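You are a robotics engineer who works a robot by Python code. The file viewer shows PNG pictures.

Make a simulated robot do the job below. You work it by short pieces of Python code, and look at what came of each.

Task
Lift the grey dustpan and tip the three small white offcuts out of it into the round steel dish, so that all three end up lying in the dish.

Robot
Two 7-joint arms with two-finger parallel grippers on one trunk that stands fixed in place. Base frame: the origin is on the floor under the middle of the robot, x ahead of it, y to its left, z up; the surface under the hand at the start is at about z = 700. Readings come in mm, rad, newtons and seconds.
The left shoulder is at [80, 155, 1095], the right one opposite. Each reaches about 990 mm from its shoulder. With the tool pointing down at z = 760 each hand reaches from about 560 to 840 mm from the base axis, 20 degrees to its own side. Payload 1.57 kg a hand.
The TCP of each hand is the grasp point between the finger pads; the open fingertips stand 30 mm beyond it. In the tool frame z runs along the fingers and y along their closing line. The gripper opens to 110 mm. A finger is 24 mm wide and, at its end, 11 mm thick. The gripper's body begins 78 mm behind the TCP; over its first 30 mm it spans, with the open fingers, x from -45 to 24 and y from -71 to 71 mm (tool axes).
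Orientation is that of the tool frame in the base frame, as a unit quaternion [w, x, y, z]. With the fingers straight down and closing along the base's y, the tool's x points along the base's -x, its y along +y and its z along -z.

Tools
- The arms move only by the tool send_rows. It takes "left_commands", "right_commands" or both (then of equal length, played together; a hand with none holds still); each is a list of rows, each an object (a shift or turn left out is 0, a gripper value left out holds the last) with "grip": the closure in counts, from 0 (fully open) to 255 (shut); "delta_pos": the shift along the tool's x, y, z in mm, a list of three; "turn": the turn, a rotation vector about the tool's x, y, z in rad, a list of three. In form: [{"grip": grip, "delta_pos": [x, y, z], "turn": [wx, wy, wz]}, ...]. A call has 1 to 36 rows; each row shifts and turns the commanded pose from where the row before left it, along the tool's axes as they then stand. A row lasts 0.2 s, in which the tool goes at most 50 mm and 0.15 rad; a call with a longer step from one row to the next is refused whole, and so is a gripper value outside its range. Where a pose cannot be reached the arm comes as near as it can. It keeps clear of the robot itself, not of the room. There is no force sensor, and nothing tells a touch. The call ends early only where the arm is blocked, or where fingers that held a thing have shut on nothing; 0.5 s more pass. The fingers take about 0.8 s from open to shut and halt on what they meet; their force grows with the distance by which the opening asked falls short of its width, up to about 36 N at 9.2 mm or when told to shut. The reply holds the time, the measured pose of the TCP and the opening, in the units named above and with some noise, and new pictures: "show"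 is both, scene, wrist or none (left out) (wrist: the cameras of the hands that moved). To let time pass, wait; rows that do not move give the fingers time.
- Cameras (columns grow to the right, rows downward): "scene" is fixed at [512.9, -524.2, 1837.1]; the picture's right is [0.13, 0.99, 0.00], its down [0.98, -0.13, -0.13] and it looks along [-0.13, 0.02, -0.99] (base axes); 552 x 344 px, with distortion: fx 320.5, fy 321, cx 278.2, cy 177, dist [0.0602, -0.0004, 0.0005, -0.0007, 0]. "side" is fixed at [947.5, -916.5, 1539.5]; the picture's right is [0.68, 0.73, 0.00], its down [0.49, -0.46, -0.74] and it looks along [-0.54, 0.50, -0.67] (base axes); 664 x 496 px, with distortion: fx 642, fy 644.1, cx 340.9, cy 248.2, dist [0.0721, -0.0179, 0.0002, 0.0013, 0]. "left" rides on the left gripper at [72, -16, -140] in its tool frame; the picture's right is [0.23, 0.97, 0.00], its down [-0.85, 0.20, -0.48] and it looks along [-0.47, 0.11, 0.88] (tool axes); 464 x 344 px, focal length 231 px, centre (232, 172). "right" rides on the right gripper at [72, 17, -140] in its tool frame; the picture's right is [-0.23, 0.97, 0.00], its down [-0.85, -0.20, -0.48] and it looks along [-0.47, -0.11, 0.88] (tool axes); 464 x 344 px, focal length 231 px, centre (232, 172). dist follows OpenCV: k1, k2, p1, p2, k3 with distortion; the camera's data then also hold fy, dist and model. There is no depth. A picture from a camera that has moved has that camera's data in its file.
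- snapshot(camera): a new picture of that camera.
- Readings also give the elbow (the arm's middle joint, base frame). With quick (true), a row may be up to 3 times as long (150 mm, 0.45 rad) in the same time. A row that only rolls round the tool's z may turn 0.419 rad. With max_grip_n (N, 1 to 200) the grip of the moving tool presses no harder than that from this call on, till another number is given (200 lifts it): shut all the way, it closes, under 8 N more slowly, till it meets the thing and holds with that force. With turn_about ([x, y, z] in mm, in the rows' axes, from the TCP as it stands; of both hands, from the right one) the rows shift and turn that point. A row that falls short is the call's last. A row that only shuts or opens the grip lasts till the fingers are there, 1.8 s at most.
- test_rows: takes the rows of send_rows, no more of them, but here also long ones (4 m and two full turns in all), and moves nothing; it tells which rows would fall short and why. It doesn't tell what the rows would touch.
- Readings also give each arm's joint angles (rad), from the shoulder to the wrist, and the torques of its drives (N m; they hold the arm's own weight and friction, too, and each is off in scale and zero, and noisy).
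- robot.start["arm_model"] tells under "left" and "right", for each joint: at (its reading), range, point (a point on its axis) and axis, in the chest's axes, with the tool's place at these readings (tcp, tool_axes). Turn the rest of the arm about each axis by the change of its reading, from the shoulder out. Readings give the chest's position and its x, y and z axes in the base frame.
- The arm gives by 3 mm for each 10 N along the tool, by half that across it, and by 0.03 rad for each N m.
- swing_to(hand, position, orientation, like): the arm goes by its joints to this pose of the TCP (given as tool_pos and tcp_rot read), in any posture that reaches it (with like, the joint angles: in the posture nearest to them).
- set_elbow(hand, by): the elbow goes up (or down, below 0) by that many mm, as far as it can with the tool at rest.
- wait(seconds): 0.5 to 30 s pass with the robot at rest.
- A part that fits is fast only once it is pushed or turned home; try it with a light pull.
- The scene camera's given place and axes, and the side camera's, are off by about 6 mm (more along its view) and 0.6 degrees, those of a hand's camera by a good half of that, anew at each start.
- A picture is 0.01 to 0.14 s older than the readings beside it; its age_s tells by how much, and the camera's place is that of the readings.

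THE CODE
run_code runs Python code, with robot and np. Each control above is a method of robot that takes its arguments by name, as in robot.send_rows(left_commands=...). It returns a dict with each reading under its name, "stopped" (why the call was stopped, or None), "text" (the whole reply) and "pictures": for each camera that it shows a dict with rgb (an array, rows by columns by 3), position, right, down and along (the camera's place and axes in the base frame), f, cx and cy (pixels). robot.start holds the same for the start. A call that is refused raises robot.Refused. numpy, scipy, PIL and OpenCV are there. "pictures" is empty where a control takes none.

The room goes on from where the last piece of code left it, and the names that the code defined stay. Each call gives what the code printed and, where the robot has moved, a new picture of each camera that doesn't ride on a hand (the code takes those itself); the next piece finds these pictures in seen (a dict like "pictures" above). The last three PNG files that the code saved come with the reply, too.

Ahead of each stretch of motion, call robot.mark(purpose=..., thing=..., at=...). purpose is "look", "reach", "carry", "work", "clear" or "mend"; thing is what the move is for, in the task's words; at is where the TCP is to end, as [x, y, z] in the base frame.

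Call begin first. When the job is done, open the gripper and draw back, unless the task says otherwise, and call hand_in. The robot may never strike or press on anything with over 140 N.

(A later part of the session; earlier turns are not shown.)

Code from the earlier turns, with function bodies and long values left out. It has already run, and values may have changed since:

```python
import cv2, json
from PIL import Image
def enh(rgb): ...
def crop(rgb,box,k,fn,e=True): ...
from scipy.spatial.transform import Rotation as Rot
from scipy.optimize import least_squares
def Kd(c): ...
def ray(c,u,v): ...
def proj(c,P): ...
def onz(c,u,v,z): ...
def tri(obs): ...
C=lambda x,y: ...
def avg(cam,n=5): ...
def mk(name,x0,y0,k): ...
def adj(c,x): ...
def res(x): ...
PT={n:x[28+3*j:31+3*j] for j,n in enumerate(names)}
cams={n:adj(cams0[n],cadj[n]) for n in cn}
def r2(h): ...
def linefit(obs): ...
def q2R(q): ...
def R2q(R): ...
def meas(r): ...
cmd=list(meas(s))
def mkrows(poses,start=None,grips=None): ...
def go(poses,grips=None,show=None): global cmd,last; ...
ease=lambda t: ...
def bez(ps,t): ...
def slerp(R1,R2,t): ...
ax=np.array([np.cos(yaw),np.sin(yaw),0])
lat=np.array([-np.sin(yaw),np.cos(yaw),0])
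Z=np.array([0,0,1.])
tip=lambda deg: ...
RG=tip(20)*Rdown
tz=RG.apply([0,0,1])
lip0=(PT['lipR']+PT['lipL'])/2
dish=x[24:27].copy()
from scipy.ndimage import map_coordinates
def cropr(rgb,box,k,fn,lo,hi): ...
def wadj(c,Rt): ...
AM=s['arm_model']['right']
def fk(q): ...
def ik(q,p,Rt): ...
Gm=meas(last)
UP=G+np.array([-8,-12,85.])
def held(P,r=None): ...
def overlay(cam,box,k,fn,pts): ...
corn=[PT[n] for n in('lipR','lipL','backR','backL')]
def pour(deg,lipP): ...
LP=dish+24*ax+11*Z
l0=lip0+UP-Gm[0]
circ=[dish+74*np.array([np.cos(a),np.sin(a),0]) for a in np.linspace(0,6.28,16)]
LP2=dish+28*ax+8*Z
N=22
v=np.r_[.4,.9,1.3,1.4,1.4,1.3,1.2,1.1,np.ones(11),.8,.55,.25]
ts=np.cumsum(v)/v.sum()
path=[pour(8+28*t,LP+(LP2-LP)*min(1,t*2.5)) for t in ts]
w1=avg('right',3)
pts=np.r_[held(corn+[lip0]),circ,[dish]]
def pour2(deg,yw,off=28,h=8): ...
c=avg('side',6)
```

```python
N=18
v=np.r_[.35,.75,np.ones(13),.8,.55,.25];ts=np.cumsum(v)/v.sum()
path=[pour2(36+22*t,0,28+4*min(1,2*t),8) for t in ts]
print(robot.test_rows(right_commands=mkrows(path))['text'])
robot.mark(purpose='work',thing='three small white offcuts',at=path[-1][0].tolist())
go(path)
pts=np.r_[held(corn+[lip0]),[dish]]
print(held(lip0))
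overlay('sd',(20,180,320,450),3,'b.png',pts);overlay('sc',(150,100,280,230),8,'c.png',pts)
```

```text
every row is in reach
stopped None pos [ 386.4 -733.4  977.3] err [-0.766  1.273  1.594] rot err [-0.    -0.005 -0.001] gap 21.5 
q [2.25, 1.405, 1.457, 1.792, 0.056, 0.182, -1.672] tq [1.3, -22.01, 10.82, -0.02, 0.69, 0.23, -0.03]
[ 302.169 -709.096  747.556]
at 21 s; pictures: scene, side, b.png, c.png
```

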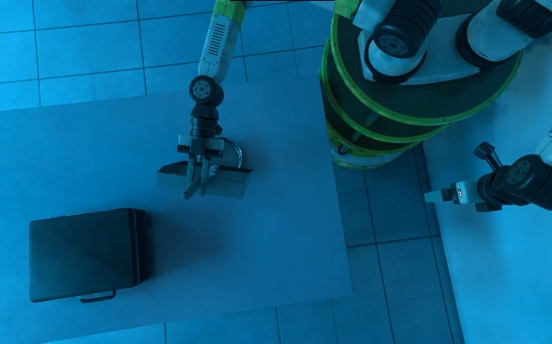

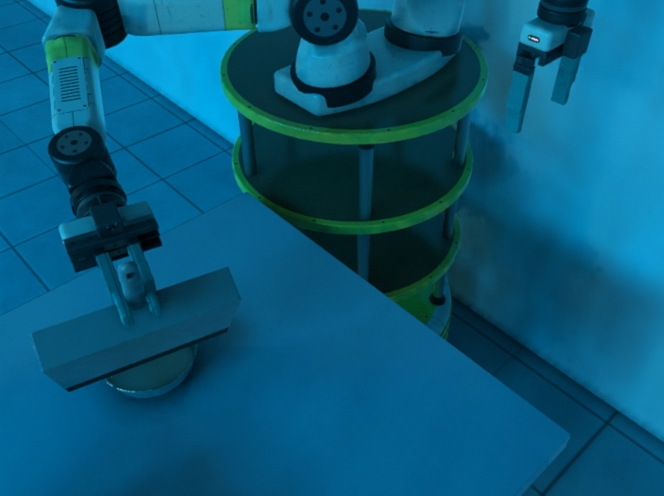

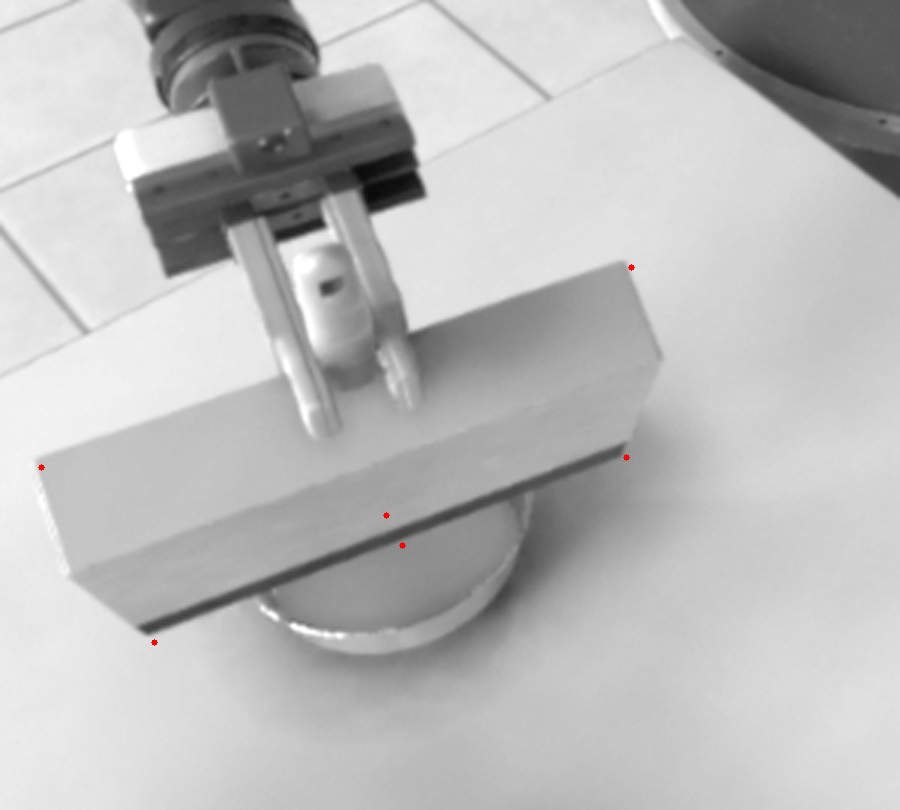

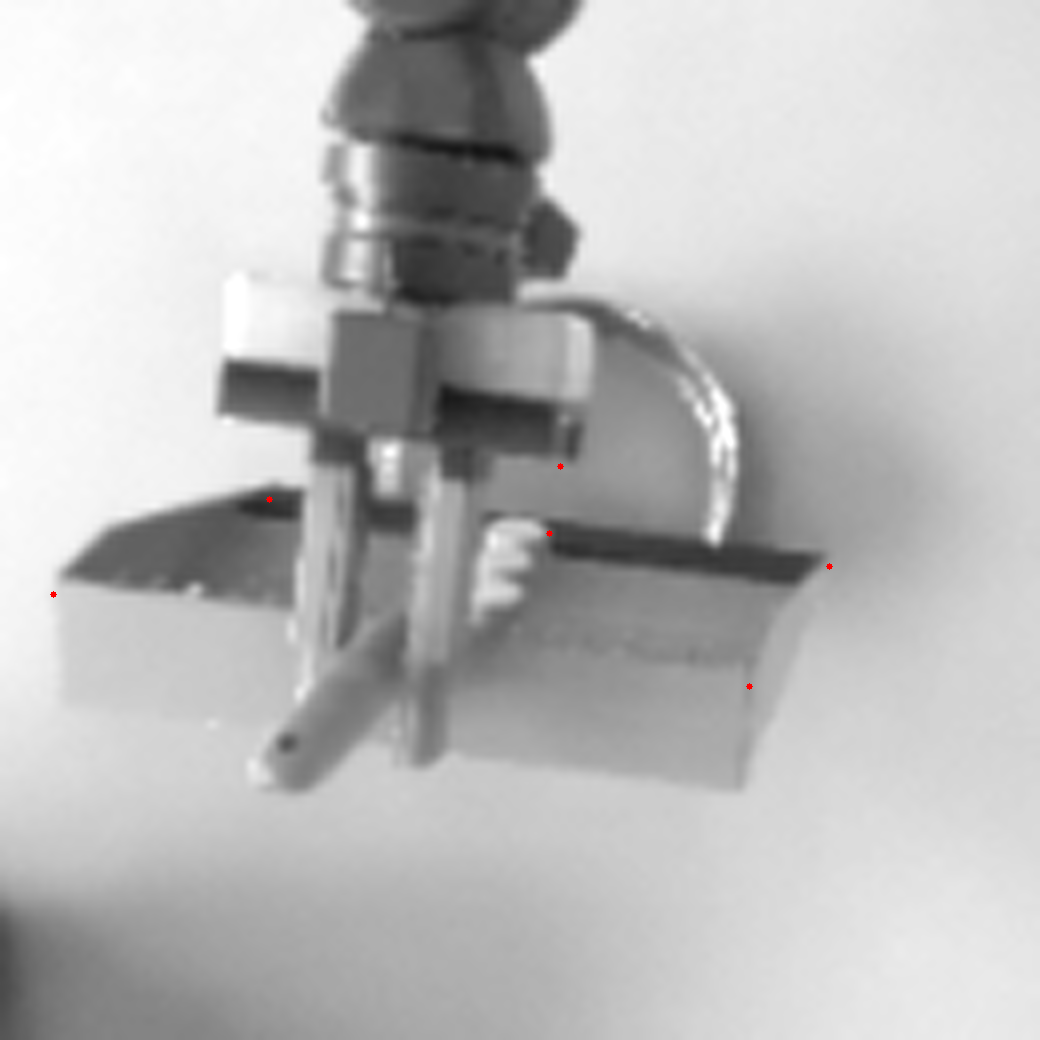

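```python
lo=np.array(AM['range'])[:,0];hi=np.array(AM['range'])[:,1]
def ikb(q,p,Rt):
    q0=np.clip(np.array(q),lo+1e-6,hi-1e-6)
    def r(q):
        a,b,_=fk(q);return np.r_[(a-p)/100,(b*Rt.inv()).as_rotvec()*3,0.02*(q-q0)]
    return least_squares(r,q0,bounds=(lo,hi)).x
print(fk(last['right_joint angles'])[0],last['right_elbow'])
for k in (0,0.3,0.6):
    q=last['right_joint angles'];print(k)
    for d in range(60,93,2):
        P=pour2(d,k*(d-58),32)
        q=ikb(q,*P)
        if d%4==0: print(d,q.round(2),fk(q)[2][3].round(),fk(q)[2][5].round(),(fk(q)[0]-P[0]).round(1))
S8=mk('sc',150,100,8);D3=mk('sd',20,180,3)
for n,o in dict(lipR=[S8(277,485),D3(146,635)],lipL=[S8(829,554),D3(624,453)],backR=[S8(59,576),D3(35,459)],backL=[S8(752,662),D3(625,261)]).items():
    p,e=tri([(cams[c],u,v) for c,u,v in o]);print(n,p,e,p-held(PT[n]),(p-dish)@ax,(p-dish)@lat)
c=avg('scene',8);crop(c['rgb'],(195,150,235,190),20,'a.png')
```

```text
[ 383.576 -732.111  979.195] [-132.8, -487.2, 1106.4]
0
60 [ 2.25  1.37  1.41  1.79  0.46  0.22 -2.06] [-134. -486. 1114.] [ 149. -670. 1021.] [ 0.2 -0.2 -0. ]
64 [ 2.25  1.24  1.24  1.81  1.11  0.41 -2.63] [-129. -484. 1160.] [ 130. -665. 1009.] [ 0. -0. -0.]
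68 [ 2.25  1.18  1.14  1.82  1.26  0.58 -2.76] [-126. -482. 1179.] [ 113. -660.  996.] [ 0. -0. -0.]
72 [ 2.25  1.15  1.06  1.83  1.33  0.73 -2.82] [-125. -480. 1187.] [  97. -656.  982.] [ 0. -0. -0.]
76 [ 2.25  1.14  1.    1.83  1.36  0.86 -2.85] [-126. -479. 1189.] [  81. -652.  966.] [ 0. -0. -0.]
80 [ 2.25  1.15  0.94  1.83  1.38  0.98 -2.88] [-127. -479. 1186.] [  67. -648.  950.] [ 0. -0. -0.]
84 [ 2.25  1.16  0.9   1.82  1.38  1.09 -2.9 ] [-130. -479. 1180.] [  54. -644.  932.] [ 0. -0. -0.]
88 [ 2.25  1.18  0.86  1.81  1.37  1.19 -2.91] [-133. -479. 1170.] [  42. -641.  914.] [ 0. -0.  0.]
92 [ 2.25  1.21  0.82  1.79  1.36  1.29 -2.92] [-136. -480. 1158.] [  31. -638.  895.] [ 0. -0.  0.]
0.3
60 [ 2.25  1.38  1.41  1.78  0.4   0.23 -2.01] [-134. -486. 1112.] [ 148. -671. 1021.] [ 0.2 -0.1 -0. ]
64 [ 2.25  1.25  1.25  1.79  0.99  0.43 -2.53] [-129. -485. 1155.] [ 129. -670. 1009.] [ 0. -0. -0.]
68 [ 2.25  1.2   1.16  1.79  1.12  0.6  -2.64] [-127. -483. 1172.] [ 111. -669.  996.] [ 0. -0. -0.]
72 [ 2.25  1.18  1.08  1.78  1.17  0.75 -2.68] [-127. -481. 1178.] [  94. -669.  982.] [ 0. -0. -0.]
76 [ 2.25  1.18  1.03  1.77  1.18  0.88 -2.7 ] [-128. -481. 1177.] [  77. -670.  966.] [ 0. -0. -0.]
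80 [ 2.25  1.19  0.98  1.74  1.17  1.   -2.7 ] [-130. -481. 1171.] [  62. -672.  950.] [ 0. -0. -0.]
84 [ 2.25  1.21  0.94  1.71  1.16  1.1  -2.7 ] [-133. -481. 1161.] [  48. -674.  932.] [ 0. -0.  0.]
88 [ 2.25  1.24  0.92  1.67  1.14  1.21 -2.69] [-136. -482. 1148.] [  35. -678.  914.] [0. 0. 0.]
92 [ 2.25  1.29  0.9   1.62  1.12  1.3  -2.67] [-138. -482. 1132.] [  24. -682.  895.] [0. 0. 0.]
0.6
60 [ 2.25  1.39  1.42  1.78  0.34  0.24 -1.95] [-135. -486. 1109.] [ 148. -673. 1021.] [ 0.2 -0.1 -0. ]
64 [ 2.25  1.27  1.27  1.78  0.88  0.44 -2.43] [-130. -485. 1150.] [ 128. -674. 1009.] [ 0. -0. -0.]
68 [ 2.25  1.22  1.18  1.76  0.98  0.62 -2.52] [-129. -483. 1164.] [ 109. -677.  996.] [ 0. -0. -0.]
72 [ 2.25  1.21  1.12  1.73  1.    0.77 -2.54] [-129. -483. 1166.] [  92. -682.  982.] [ 0. -0. -0.]
76 [ 2.25  1.22  1.07  1.7   0.99  0.9  -2.54] [-131. -483. 1161.] [  75. -688.  966.] [ 0. -0. -0.]
80 [ 2.25  1.25  1.04  1.65  0.96  1.02 -2.52] [-133. -483. 1149.] [  60. -696.  950.] [0. 0. 0.]
84 [ 2.25  1.29  1.03  1.59  0.92  1.13 -2.48] [-136. -484. 1133.] [  46. -705.  932.] [0. 0. 0.]
88 [ 2.24  1.34  1.02  1.52  0.89  1.24 -2.45] [-136. -485. 1115.] [  34. -715.  914.] [0. 0. 0.]
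92 [ 2.23  1.39  1.02  1.44  0.86  1.35 -2.41] [-134. -487. 1095.] [  24. -726.  895.] [0. 0. 0.]
lipR [ 263.4 -824.9  743.5] [np.float64(2.1), np.float64(2.1)] [-7.661  1.051 -3.159] 24.04338485934131 -120.12762722479123
lipL [ 328.  -591.2  746.5] [np.float64(0.6), np.float64(0.6)] [-5.277  1.04  -1.953] 25.321426735759726 122.3331254939985
backR [ 333.2 -844.2  950.8] [np.float64(0.8), np.float64(0.8)] [-6.822  0.968 -2.087] 96.46147699115959 -120.51483774567785
backL [ 396.6 -610.2  949.9] [np.float64(0.4), np.float64(0.4)] [-8.26   1.955 -3.678] 96.50282086837488 121.92187212038972
at 21 s; pictures: a.png
```

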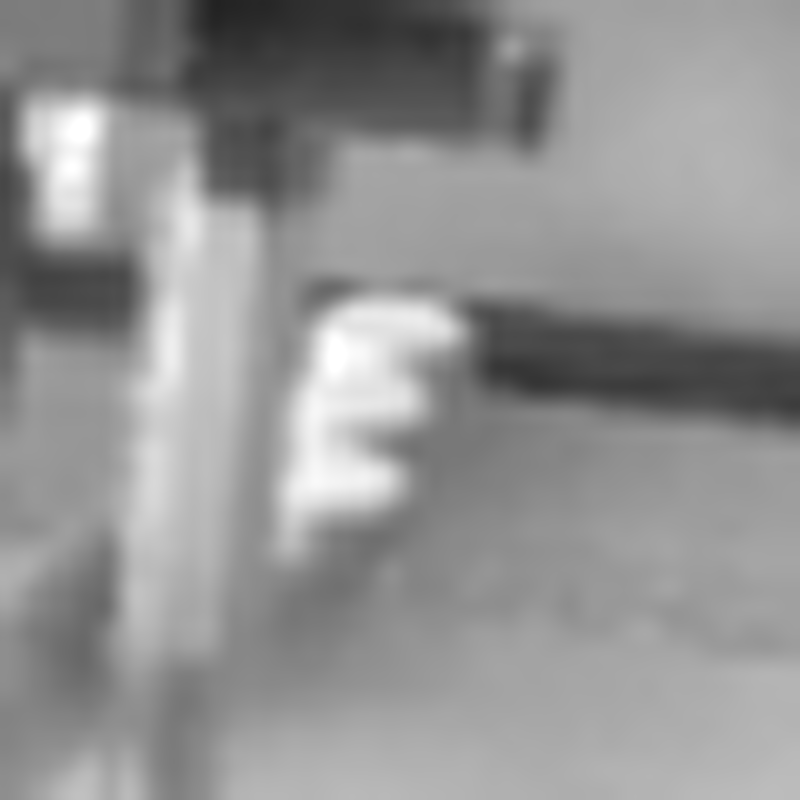

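```python
v=np.r_[.3,.5,.6,.7,.8,.9,1.,1.1,np.full(10,1.25),.9,.6,.3];ts=np.cumsum(v)/v.sum()
path=[pour2(58+20*t,6*t,32+8*min(1,2*t),8+2*min(1,6*t)) for t in ts]
tt=robot.test_rows(right_commands=mkrows(path))['text'];print(tt)
if tt=='every row is in reach':
    robot.mark(purpose='work',thing='three small white offcuts',at=path[-1][0].tolist())
    go(path)
    pts=np.r_[held(corn)]
    print(held(lip0))
    overlay('sd',(0,160,300,430),3,'b.png',pts);overlay('sc',(150,90,280,220),8,'c.png',pts)
```

```text
every row is in reach
stopped None pos [ 313.4 -708.8  996.3] err [-1.599  1.555  2.371] rot err [-0.    -0.002 -0.005] gap 21.5 
q [2.267, 1.197, 1.044, 1.766, 1.162, 0.902, -2.693] tq [1.54, -22.22, 9.2, -1.34, 0.99, 1.79, -0.09]
[ 309.216 -706.927  750.441]
at 26 s; pictures: scene, side, b.png, c.png
```

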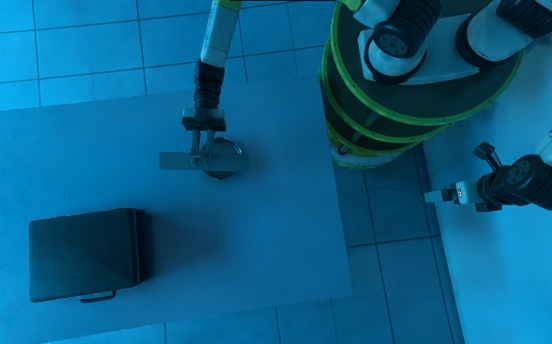

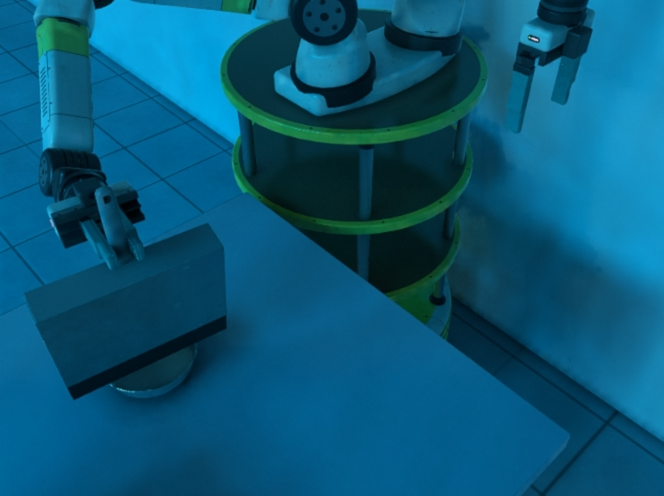

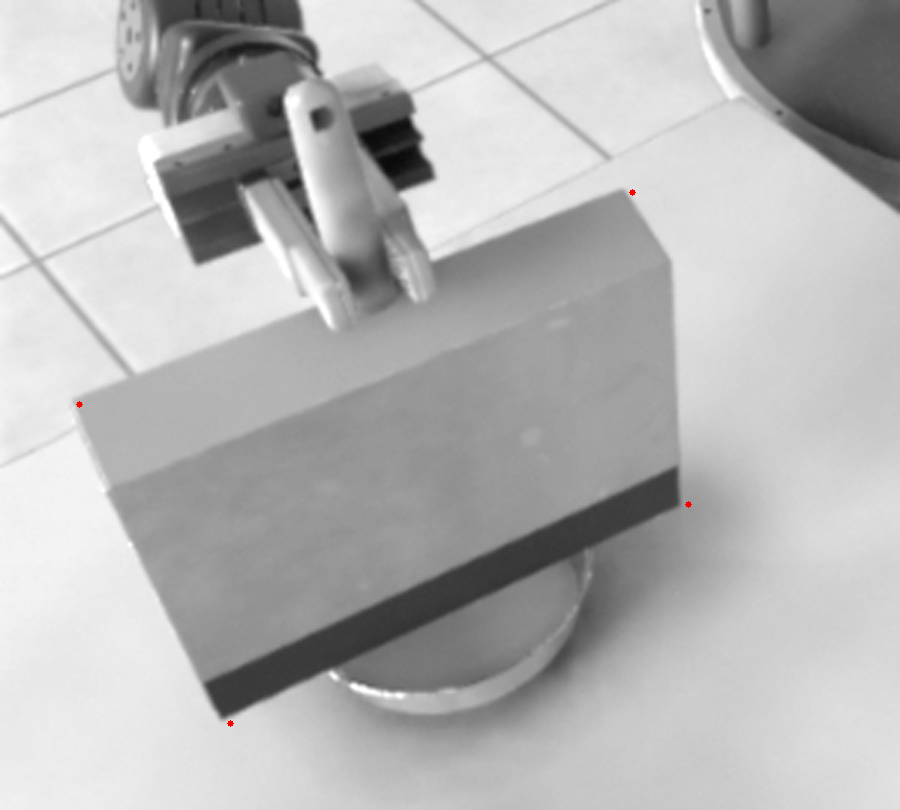

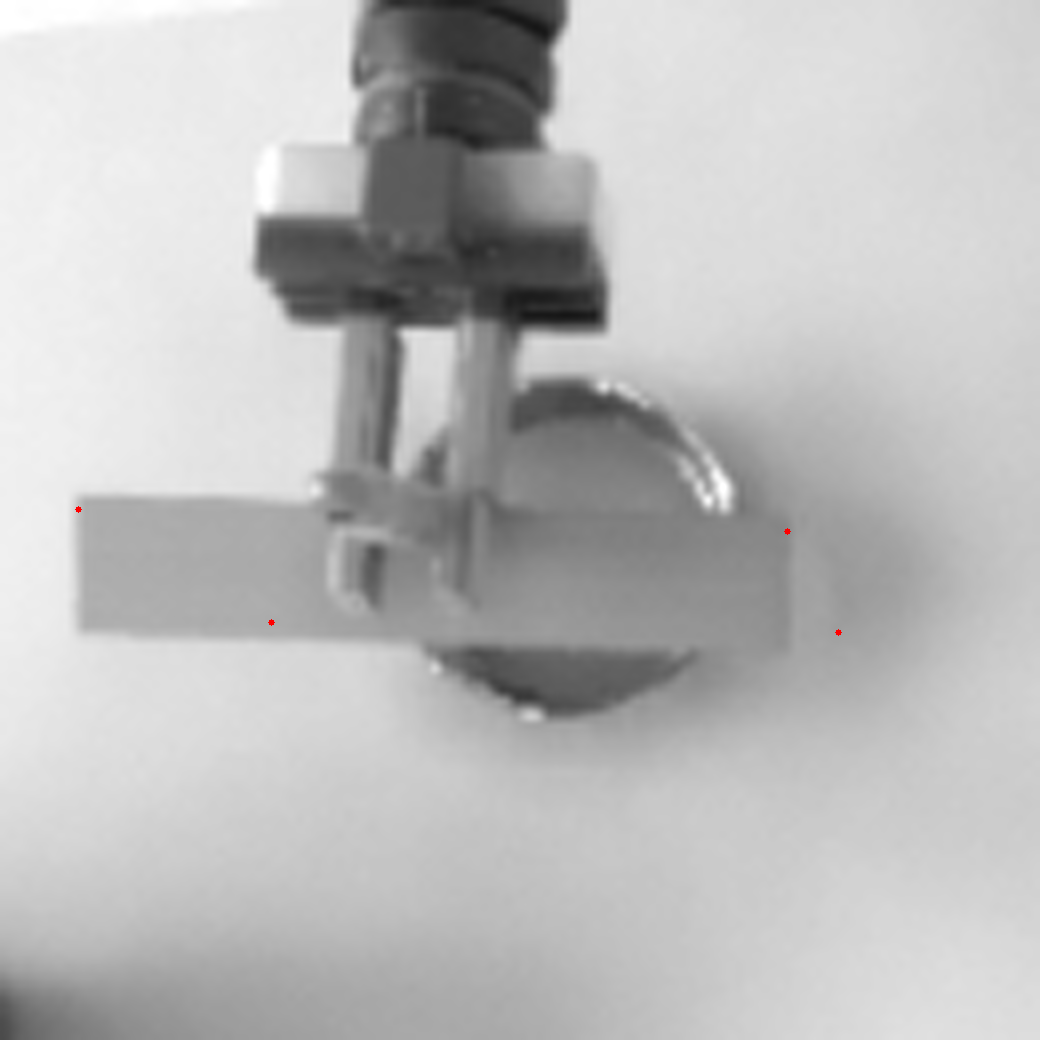

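```python
def ortho(cam,z,ctr,half=100,k=4,n=6):
    c=avg({'sd':'side','sc':'scene'}[cam],n);g=c['rgb'][...,1:].astype(float).mean(2)
    a=np.arange(-half,half,1/k);X,Y=np.meshgrid(a,a,indexing='ij')
    uv=proj(cams[cam],np.stack([X.ravel()+ctr[0],Y.ravel()+ctr[1],np.full(X.size,z)],1))
    im=map_coordinates(g,[uv[:,1],uv[:,0]],order=3).reshape(X.shape)
    im=cv2.cvtColor(np.clip(im/np.percentile(im,99.5)*255,0,255).astype(np.uint8),cv2.COLOR_GRAY2RGB)
    cv2.circle(im,(half*k,half*k),62*k,(255,0,0),1);cv2.circle(im,(half*k,half*k),3,(255,0,0),-1);return im
Image.fromarray(np.hstack([ortho('sc',706,dish,k=3),ortho('sd',706,dish,k=3)])).save('a.png')
crop(avg('right',2)['rgb'],(0,0,464,344),2,'b.png')
```

```text
at 26 s; pictures: a.png, b.png
```

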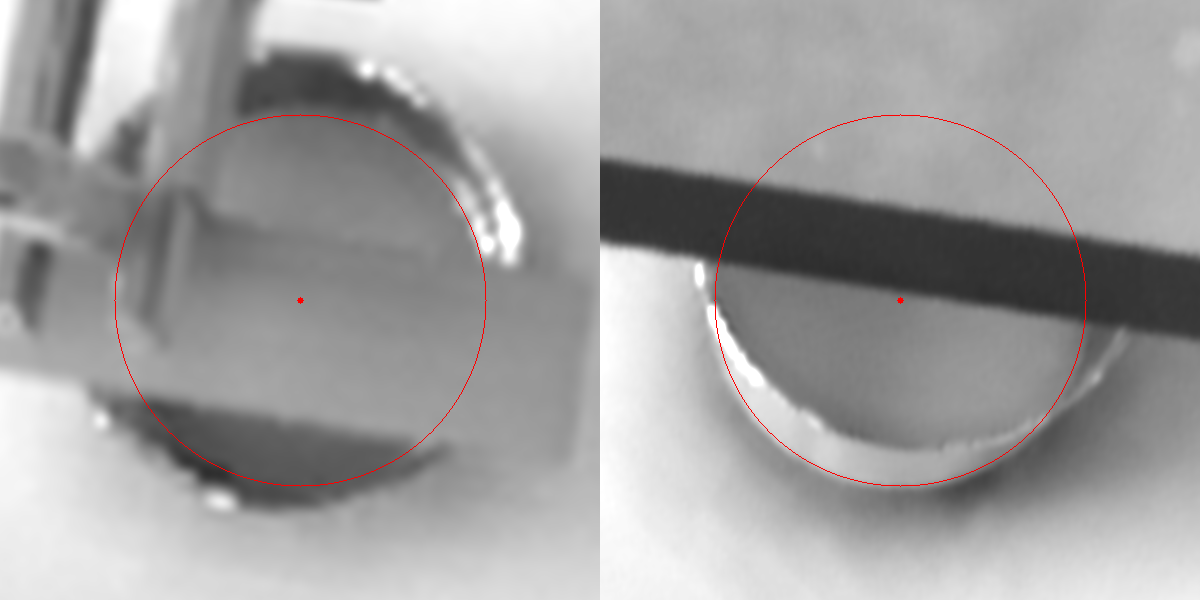

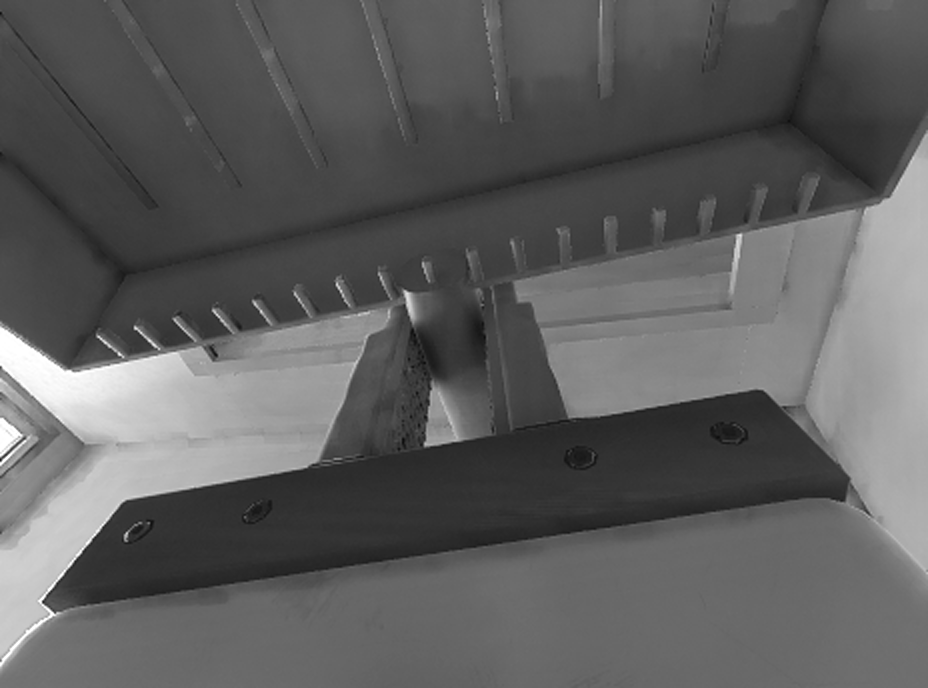

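```python
v=np.r_[.35,.75,np.ones(12),.7,.35];ts=np.cumsum(v)/v.sum()
path=[pour2(78+14*t,6+4*t,40+8*min(1,2*t),10) for t in ts]
tt=robot.test_rows(right_commands=mkrows(path))['text'];print(tt)
if tt=='every row is in reach':
    robot.mark(purpose='work',thing='three small white offcuts',at=path[-1][0].tolist())
    go(path)
    pts=np.r_[held(corn)]
    print(held(lip0))
    overlay('sc',(150,80,280,210),8,'c.png',pts)
    Image.fromarray(np.hstack([ortho('sc',706,dish,k=3),ortho('sd',706,dish,k=3)])).save('a.png')
```

```text
every row is in reach
stopped None pos [ 263.3 -700.7  988.7] err [-0.736  1.976  1.086] rot err [ 0.003 -0.004 -0.002] gap 21.5 
q [2.264, 1.307, 0.955, 1.648, 1.107, 1.241, -2.679] tq [2.12, -23.2, 8.24, -1.11, 1.03, 1.67, -0.05]
[ 318.68  -703.853  749.136]
at 29 s; pictures: scene, side, c.png, a.png
```

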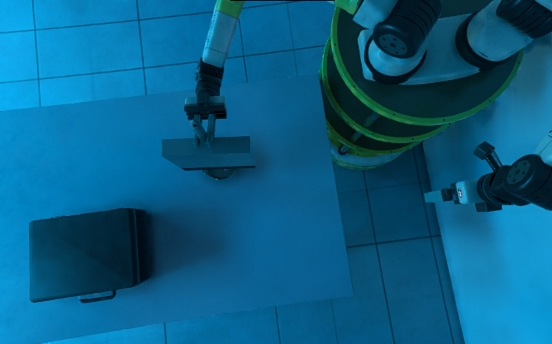

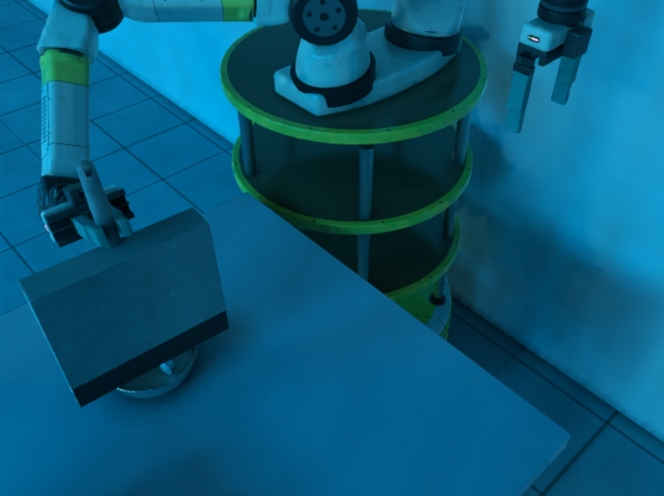

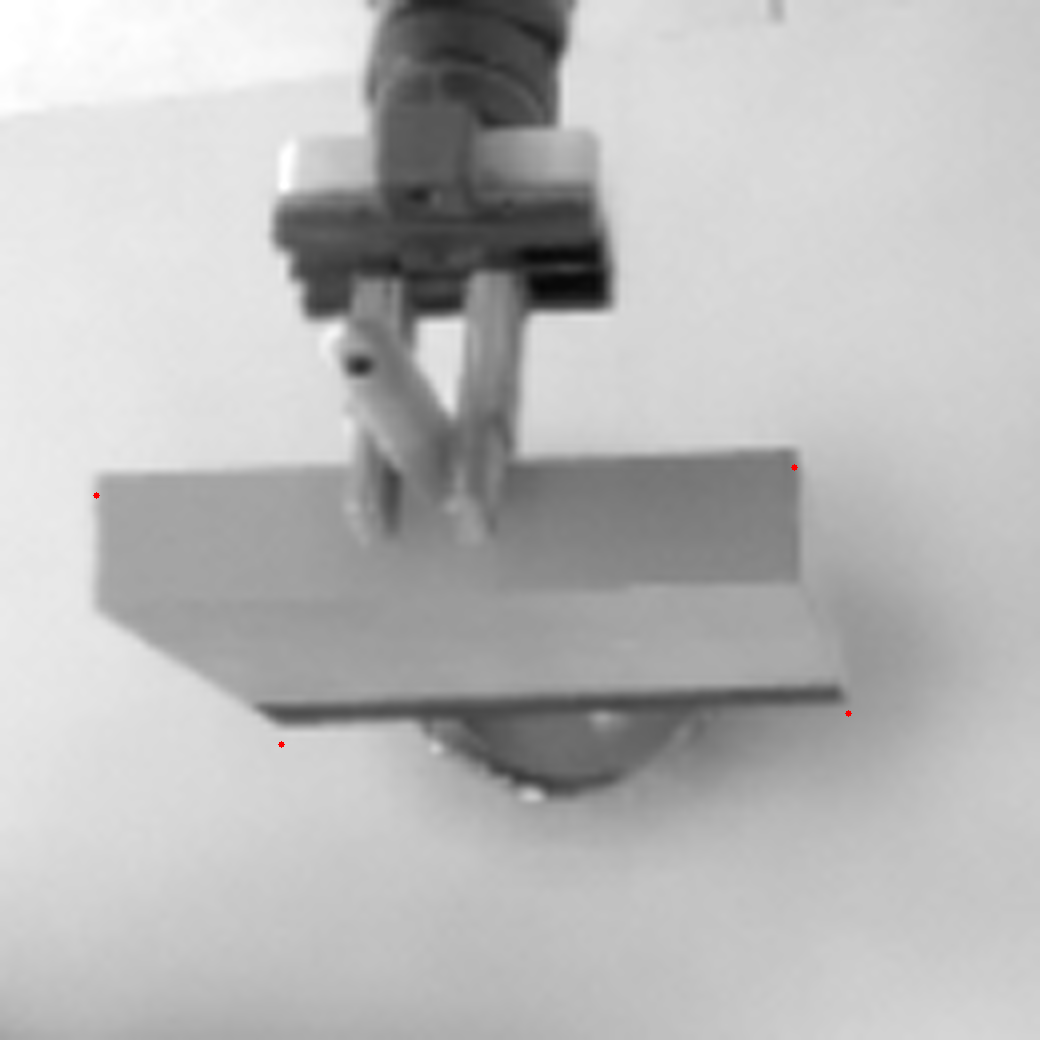

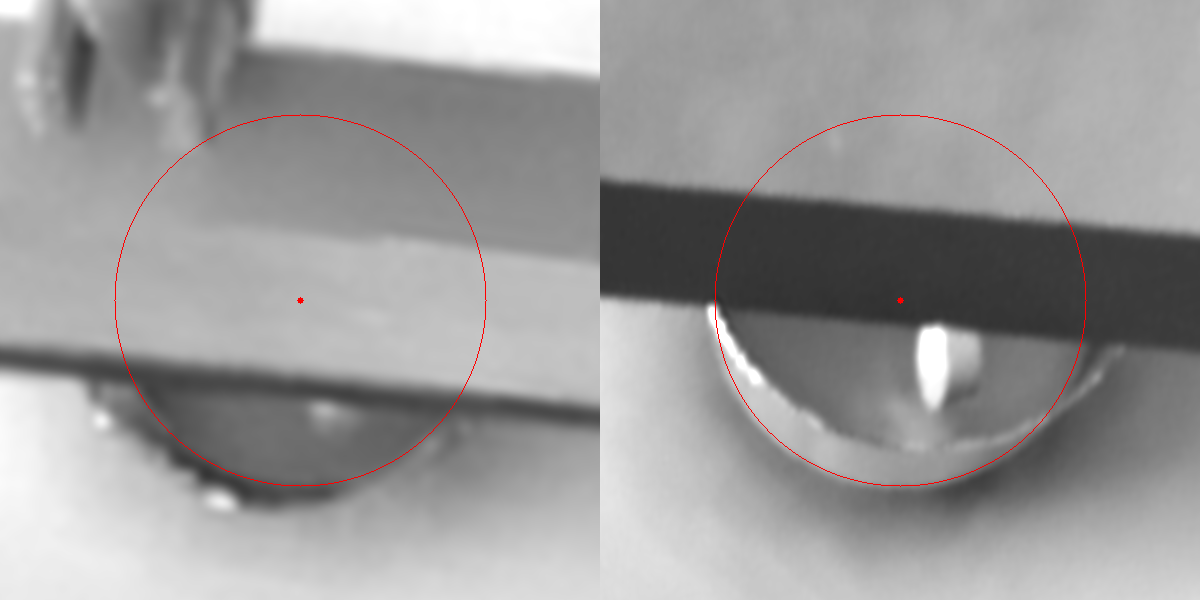

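```python
def panpose(lipP,deg,yw):
    Y=Rot.from_rotvec(Z*np.radians(yw))*tip(deg);return (lipP+Y.apply(Gm[0]-lip0),Y*RG)
l1=dish+Rot.from_rotvec(Z*np.radians(10)).apply(48*ax+10*Z)
print(panpose(l1,92,10)[0]-cmd[0])
lend=lip0+np.array([0,-3,0.])
def back(t):
    lp=bez([l1,l1+[25,5,45],lend+[-20,-110,110],lend+[0,0,70],lend],t)
    f=max(0,1-t/0.85)**1.5
    return panpose(lp,92*f,10*f),lp,92*f
q=last['right_joint angles']
for i,t in enumerate(np.linspace(0,1,41)):
    P,lp,d=back(t);q=ikb(q,*P)
    if i%3==0: print(round(t,2),lp.round(),round(d),P[0].round(),q.round(2),fk(q)[2][3].round())
N=14;pathA=[back(0.33*ease((i+1)/N))[0] for i in range(N)]
N=20;pathB=[back(0.33+0.67*ease((i+1)/N))[0] for i in range(N)]
rr=mkrows(pathA+pathB);print(max(np.linalg.norm(r['delta_pos']) for r in rr),max(np.linalg.norm(r['turn']) for r in rr))
print(robot.test_rows(right_commands=rr)['text'])
```

```text
[-0. -0.  0.]
0.0 [ 319. -707.  748.] 92 [ 264. -703.  988.] [ 2.25  1.31  0.95  1.63  1.1   1.24 -2.67] [-138. -483. 1123.]
0.08 [ 329. -701.  760.] 80 [ 324. -701. 1006.] [ 2.2   1.15  0.98  1.75  1.21  1.   -2.7 ] [-112. -489. 1184.]
0.15 [ 343. -687.  770.] 69 [ 386. -693. 1013.] [ 2.12  1.02  1.    1.82  1.32  0.76 -2.71] [ -74. -492. 1232.]
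0.22 [ 359. -666.  778.] 58 [ 445. -680. 1008.] [ 2.01  0.92  1.02  1.85  1.44  0.53 -2.71] [ -29. -495. 1265.]
0.3 [ 376. -641.  783.] 48 [ 501. -664.  994.] [ 1.86  0.86  1.01  1.84  1.53  0.31 -2.69] [  21. -497. 1284.]
0.38 [ 393. -613.  785.] 38 [ 550. -644.  972.] [ 1.69  0.83  0.96  1.8   1.54  0.12 -2.59] [  75. -497. 1293.]
0.45 [ 409. -584.  784.] 30 [ 591. -623.  945.] [ 1.33  0.72  0.61  1.72  1.34  0.14 -2.16] [ 167. -465. 1324.]
0.52 [ 424. -554.  781.] 22 [ 626. -601.  914.] [ 0.92  0.7   0.17  1.63  1.12  0.22 -1.71] [ 255. -418. 1331.]
0.6 [ 437. -526.  775.] 15 [ 652. -578.  881.] [ 0.63  0.78 -0.14  1.53  0.97  0.31 -1.37] [ 321. -376. 1315.]
0.68 [ 448. -500.  765.] 9 [ 672. -557.  848.] [ 0.46  0.89 -0.33  1.43  0.87  0.4  -1.13] [ 367. -344. 1288.]
0.75 [ 456. -477.  754.] 4 [ 686. -538.  816.] [ 0.36  0.99 -0.44  1.35  0.82  0.48 -0.97] [ 398. -322. 1258.]
0.82 [ 462. -459.  739.] 0 [ 694. -523.  788.] [ 0.31  1.07 -0.49  1.28  0.79  0.53 -0.87] [ 416. -308. 1232.]
0.9 [ 465. -447.  722.] 0 [ 698. -511.  769.] [ 0.3   1.1  -0.49  1.28  0.8   0.51 -0.86] [ 422. -304. 1221.]
0.98 [ 467. -441.  703.] 0 [ 699. -505.  750.] [ 0.31  1.13 -0.47  1.27  0.81  0.48 -0.87] [ 426. -304. 1209.]
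30.635920920246463 0.09099539311308458
every row is in reach
at 29 s; pictures: scene, side
```

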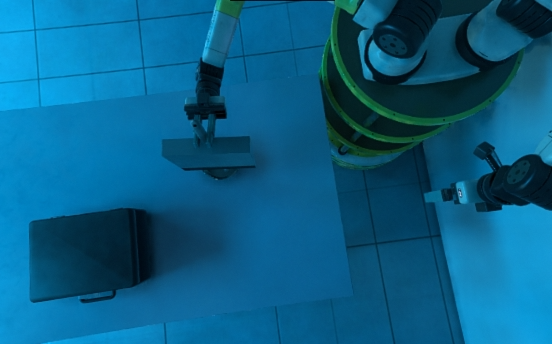

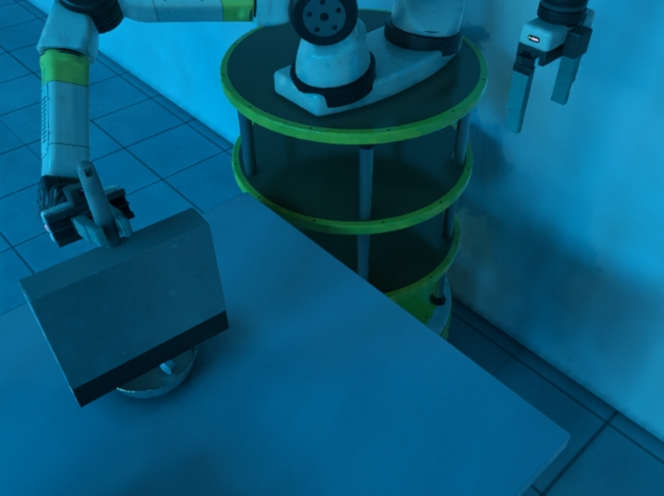

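```python
lend=lip0+np.array([0,-2,-2.5])
N=34;path=[back(ease((i+1)/N))[0] for i in range(N)]
rr=mkrows(path);print(max(np.linalg.norm(r['delta_pos']) for r in rr),max(np.linalg.norm(r['turn']) for r in rr))
tt=robot.test_rows(right_commands=rr)['text'];print(tt)
if tt=='every row is in reach':
    robot.mark(purpose='carry',thing='grey dustpan',at=path[-1][0].tolist())
    go(path)
    overlay('sd',(60,290,530,496),2,'b.png',np.r_[corn,circ])
    Image.fromarray(np.hstack([ortho('sc',706,dish,k=3),ortho('sd',706,dish,k=3)])).save('a.png')
    crop(avg('right',2)['rgb'],(0,0,464,344),2,'c.png')
```

```text
32.004026919588334 0.09349044565001799
every row is in reach
stopped None pos [ 699.9 -501.9  743.4] err [0.5 1.6 2.6] rot err [-0.003 -0.003  0.001] gap 21.5 
q [0.311, 1.126, -0.454, 1.292, 0.827, 0.454, -0.895] tq [-4.19, -28.53, -4.15, -6.87, 0.26, -0.17, 0.09]
at 37 s; pictures: scene, side, b.png, a.png, c.png
```

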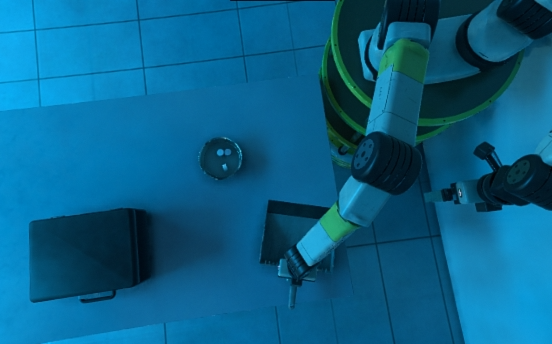

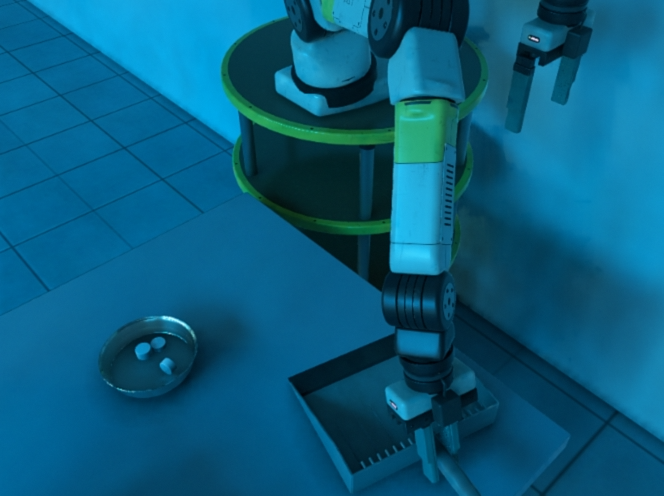

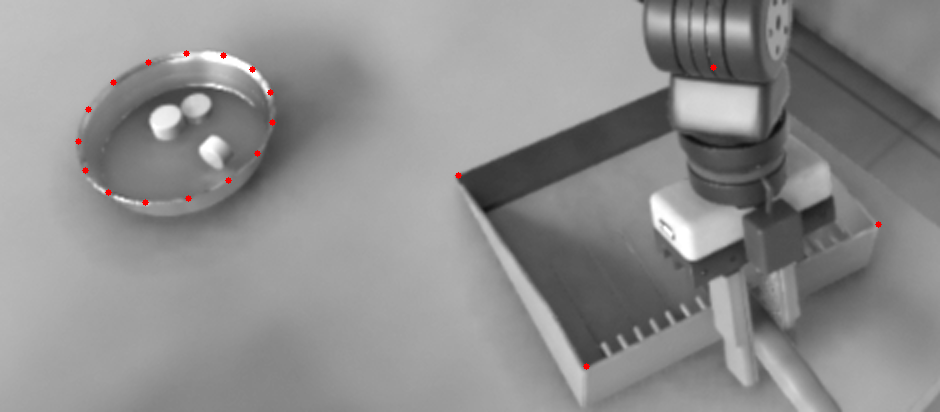

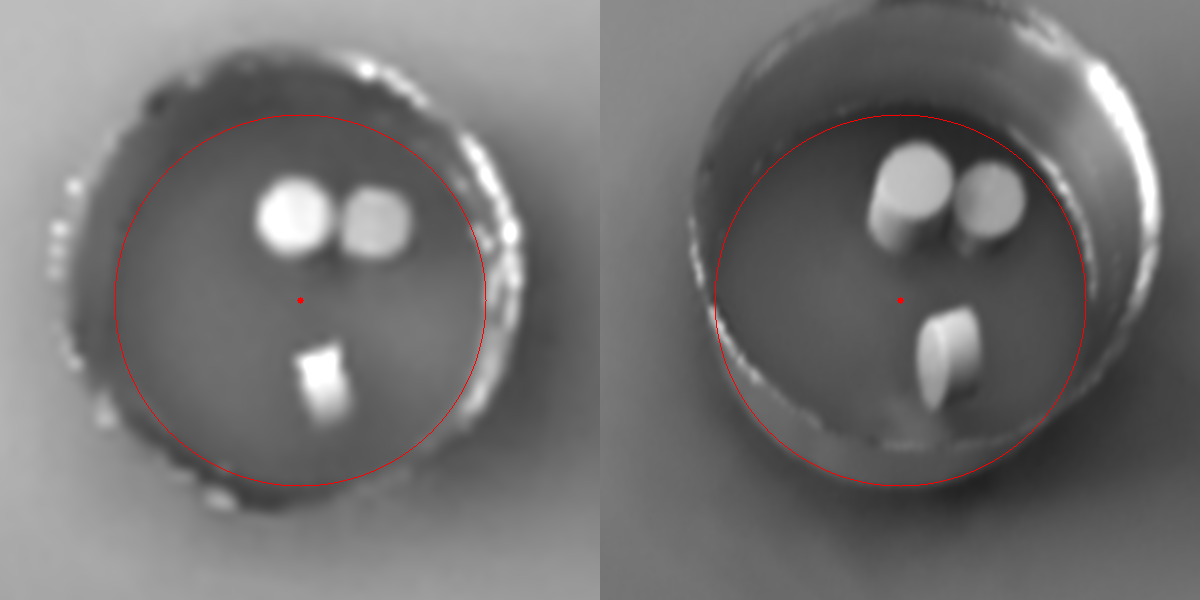

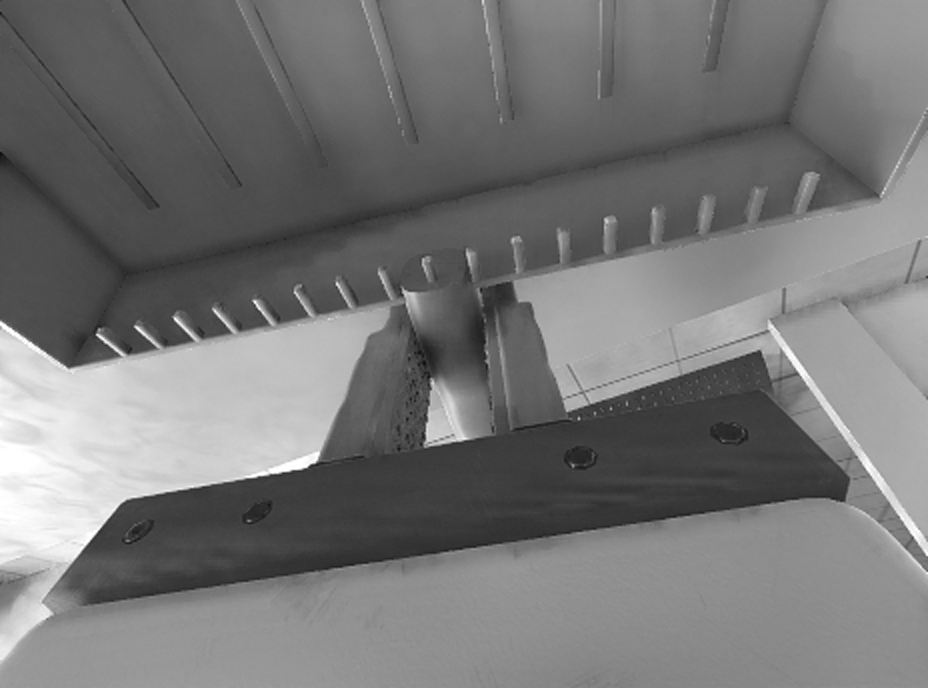

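```python
p0,R0=cmd;pe=p0-150*tz+20*Z
N=8
path=[(p0,R0)]+[(bez([p0,p0-80*tz,pe],ease((i+1)/N)),R0) for i in range(N)]
robot.mark(purpose='clear',thing='grey dustpan',at=pe.tolist())
go(path,[115]+list(np.linspace(100,0,N)))
overlay('sd',(60,290,530,496),2,'b.png',np.r_[corn,circ])
Image.fromarray(np.hstack([ortho('sc',706,dish,k=3),ortho('sd',706,dish,k=3)])).save('a.png')
```

```text
stopped None pos [ 650.1 -489.7  905.1] err [0.22  0.392 3.346] rot err [ 0.001 -0.     0.002] gap 109.7 
q [0.169, 0.763, -0.592, 1.573, 0.719, 0.565, -0.852] tq [-2.53, -22.39, -3.24, -6.45, 0.46, -0.29, -0.11]
at 39 s; pictures: scene, side, b.png, a.png
```

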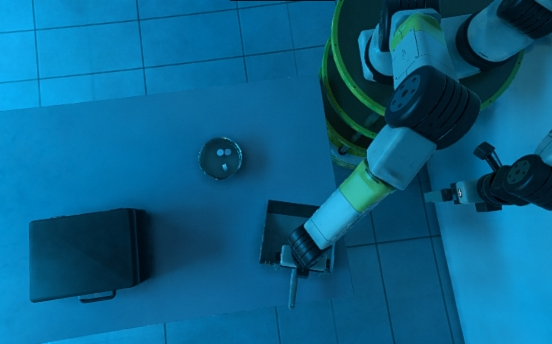

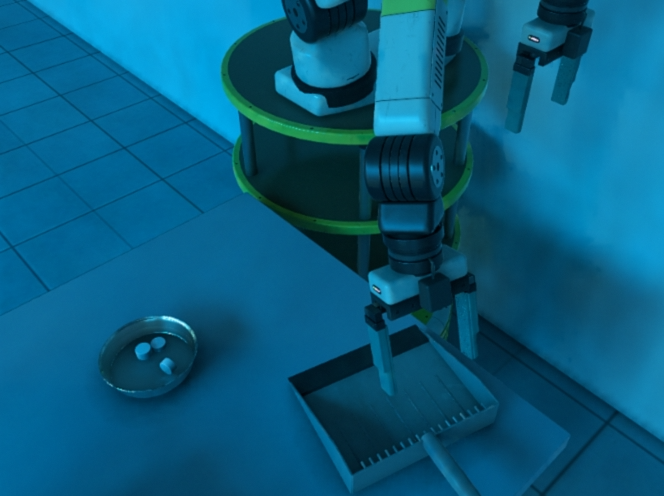

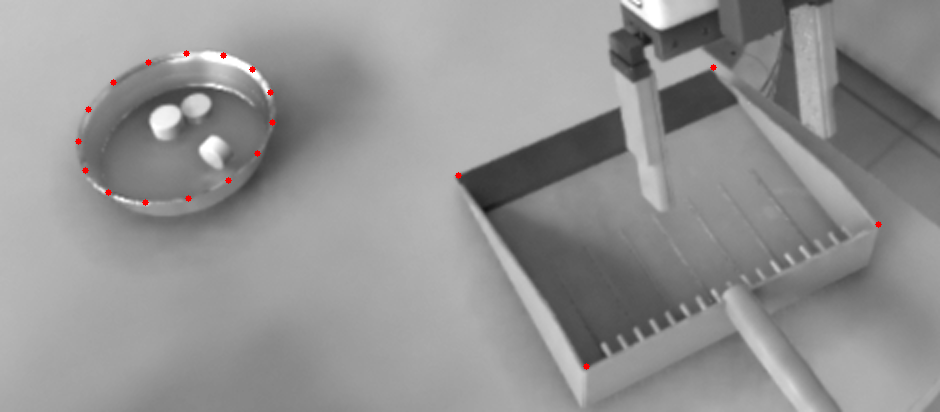

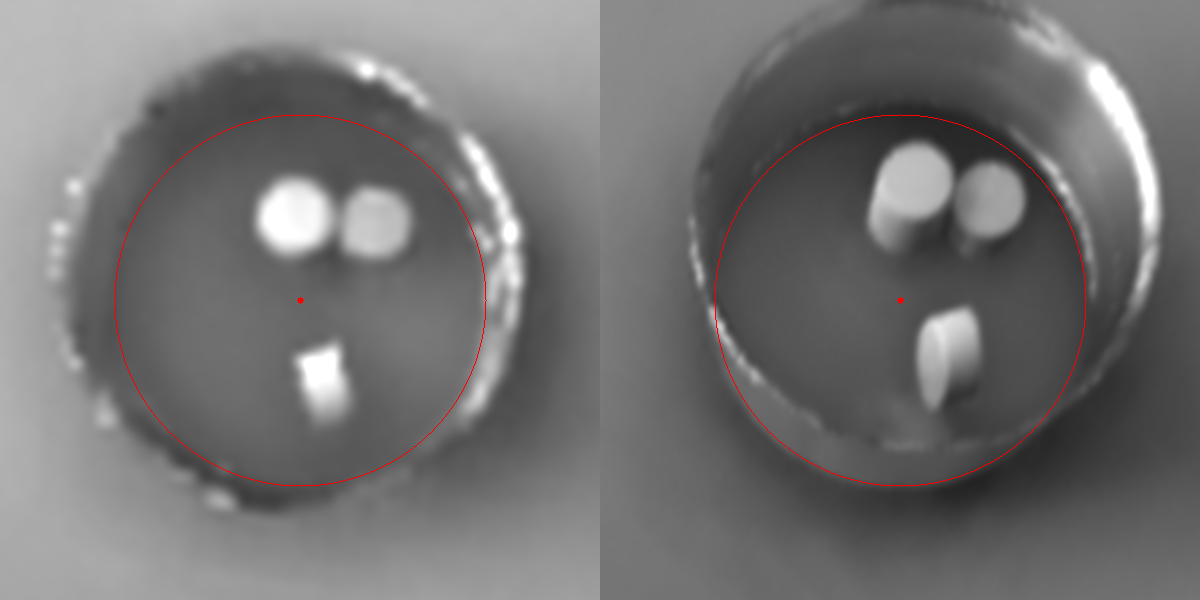

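Request:
hand_in()

```text
Handed in.
```

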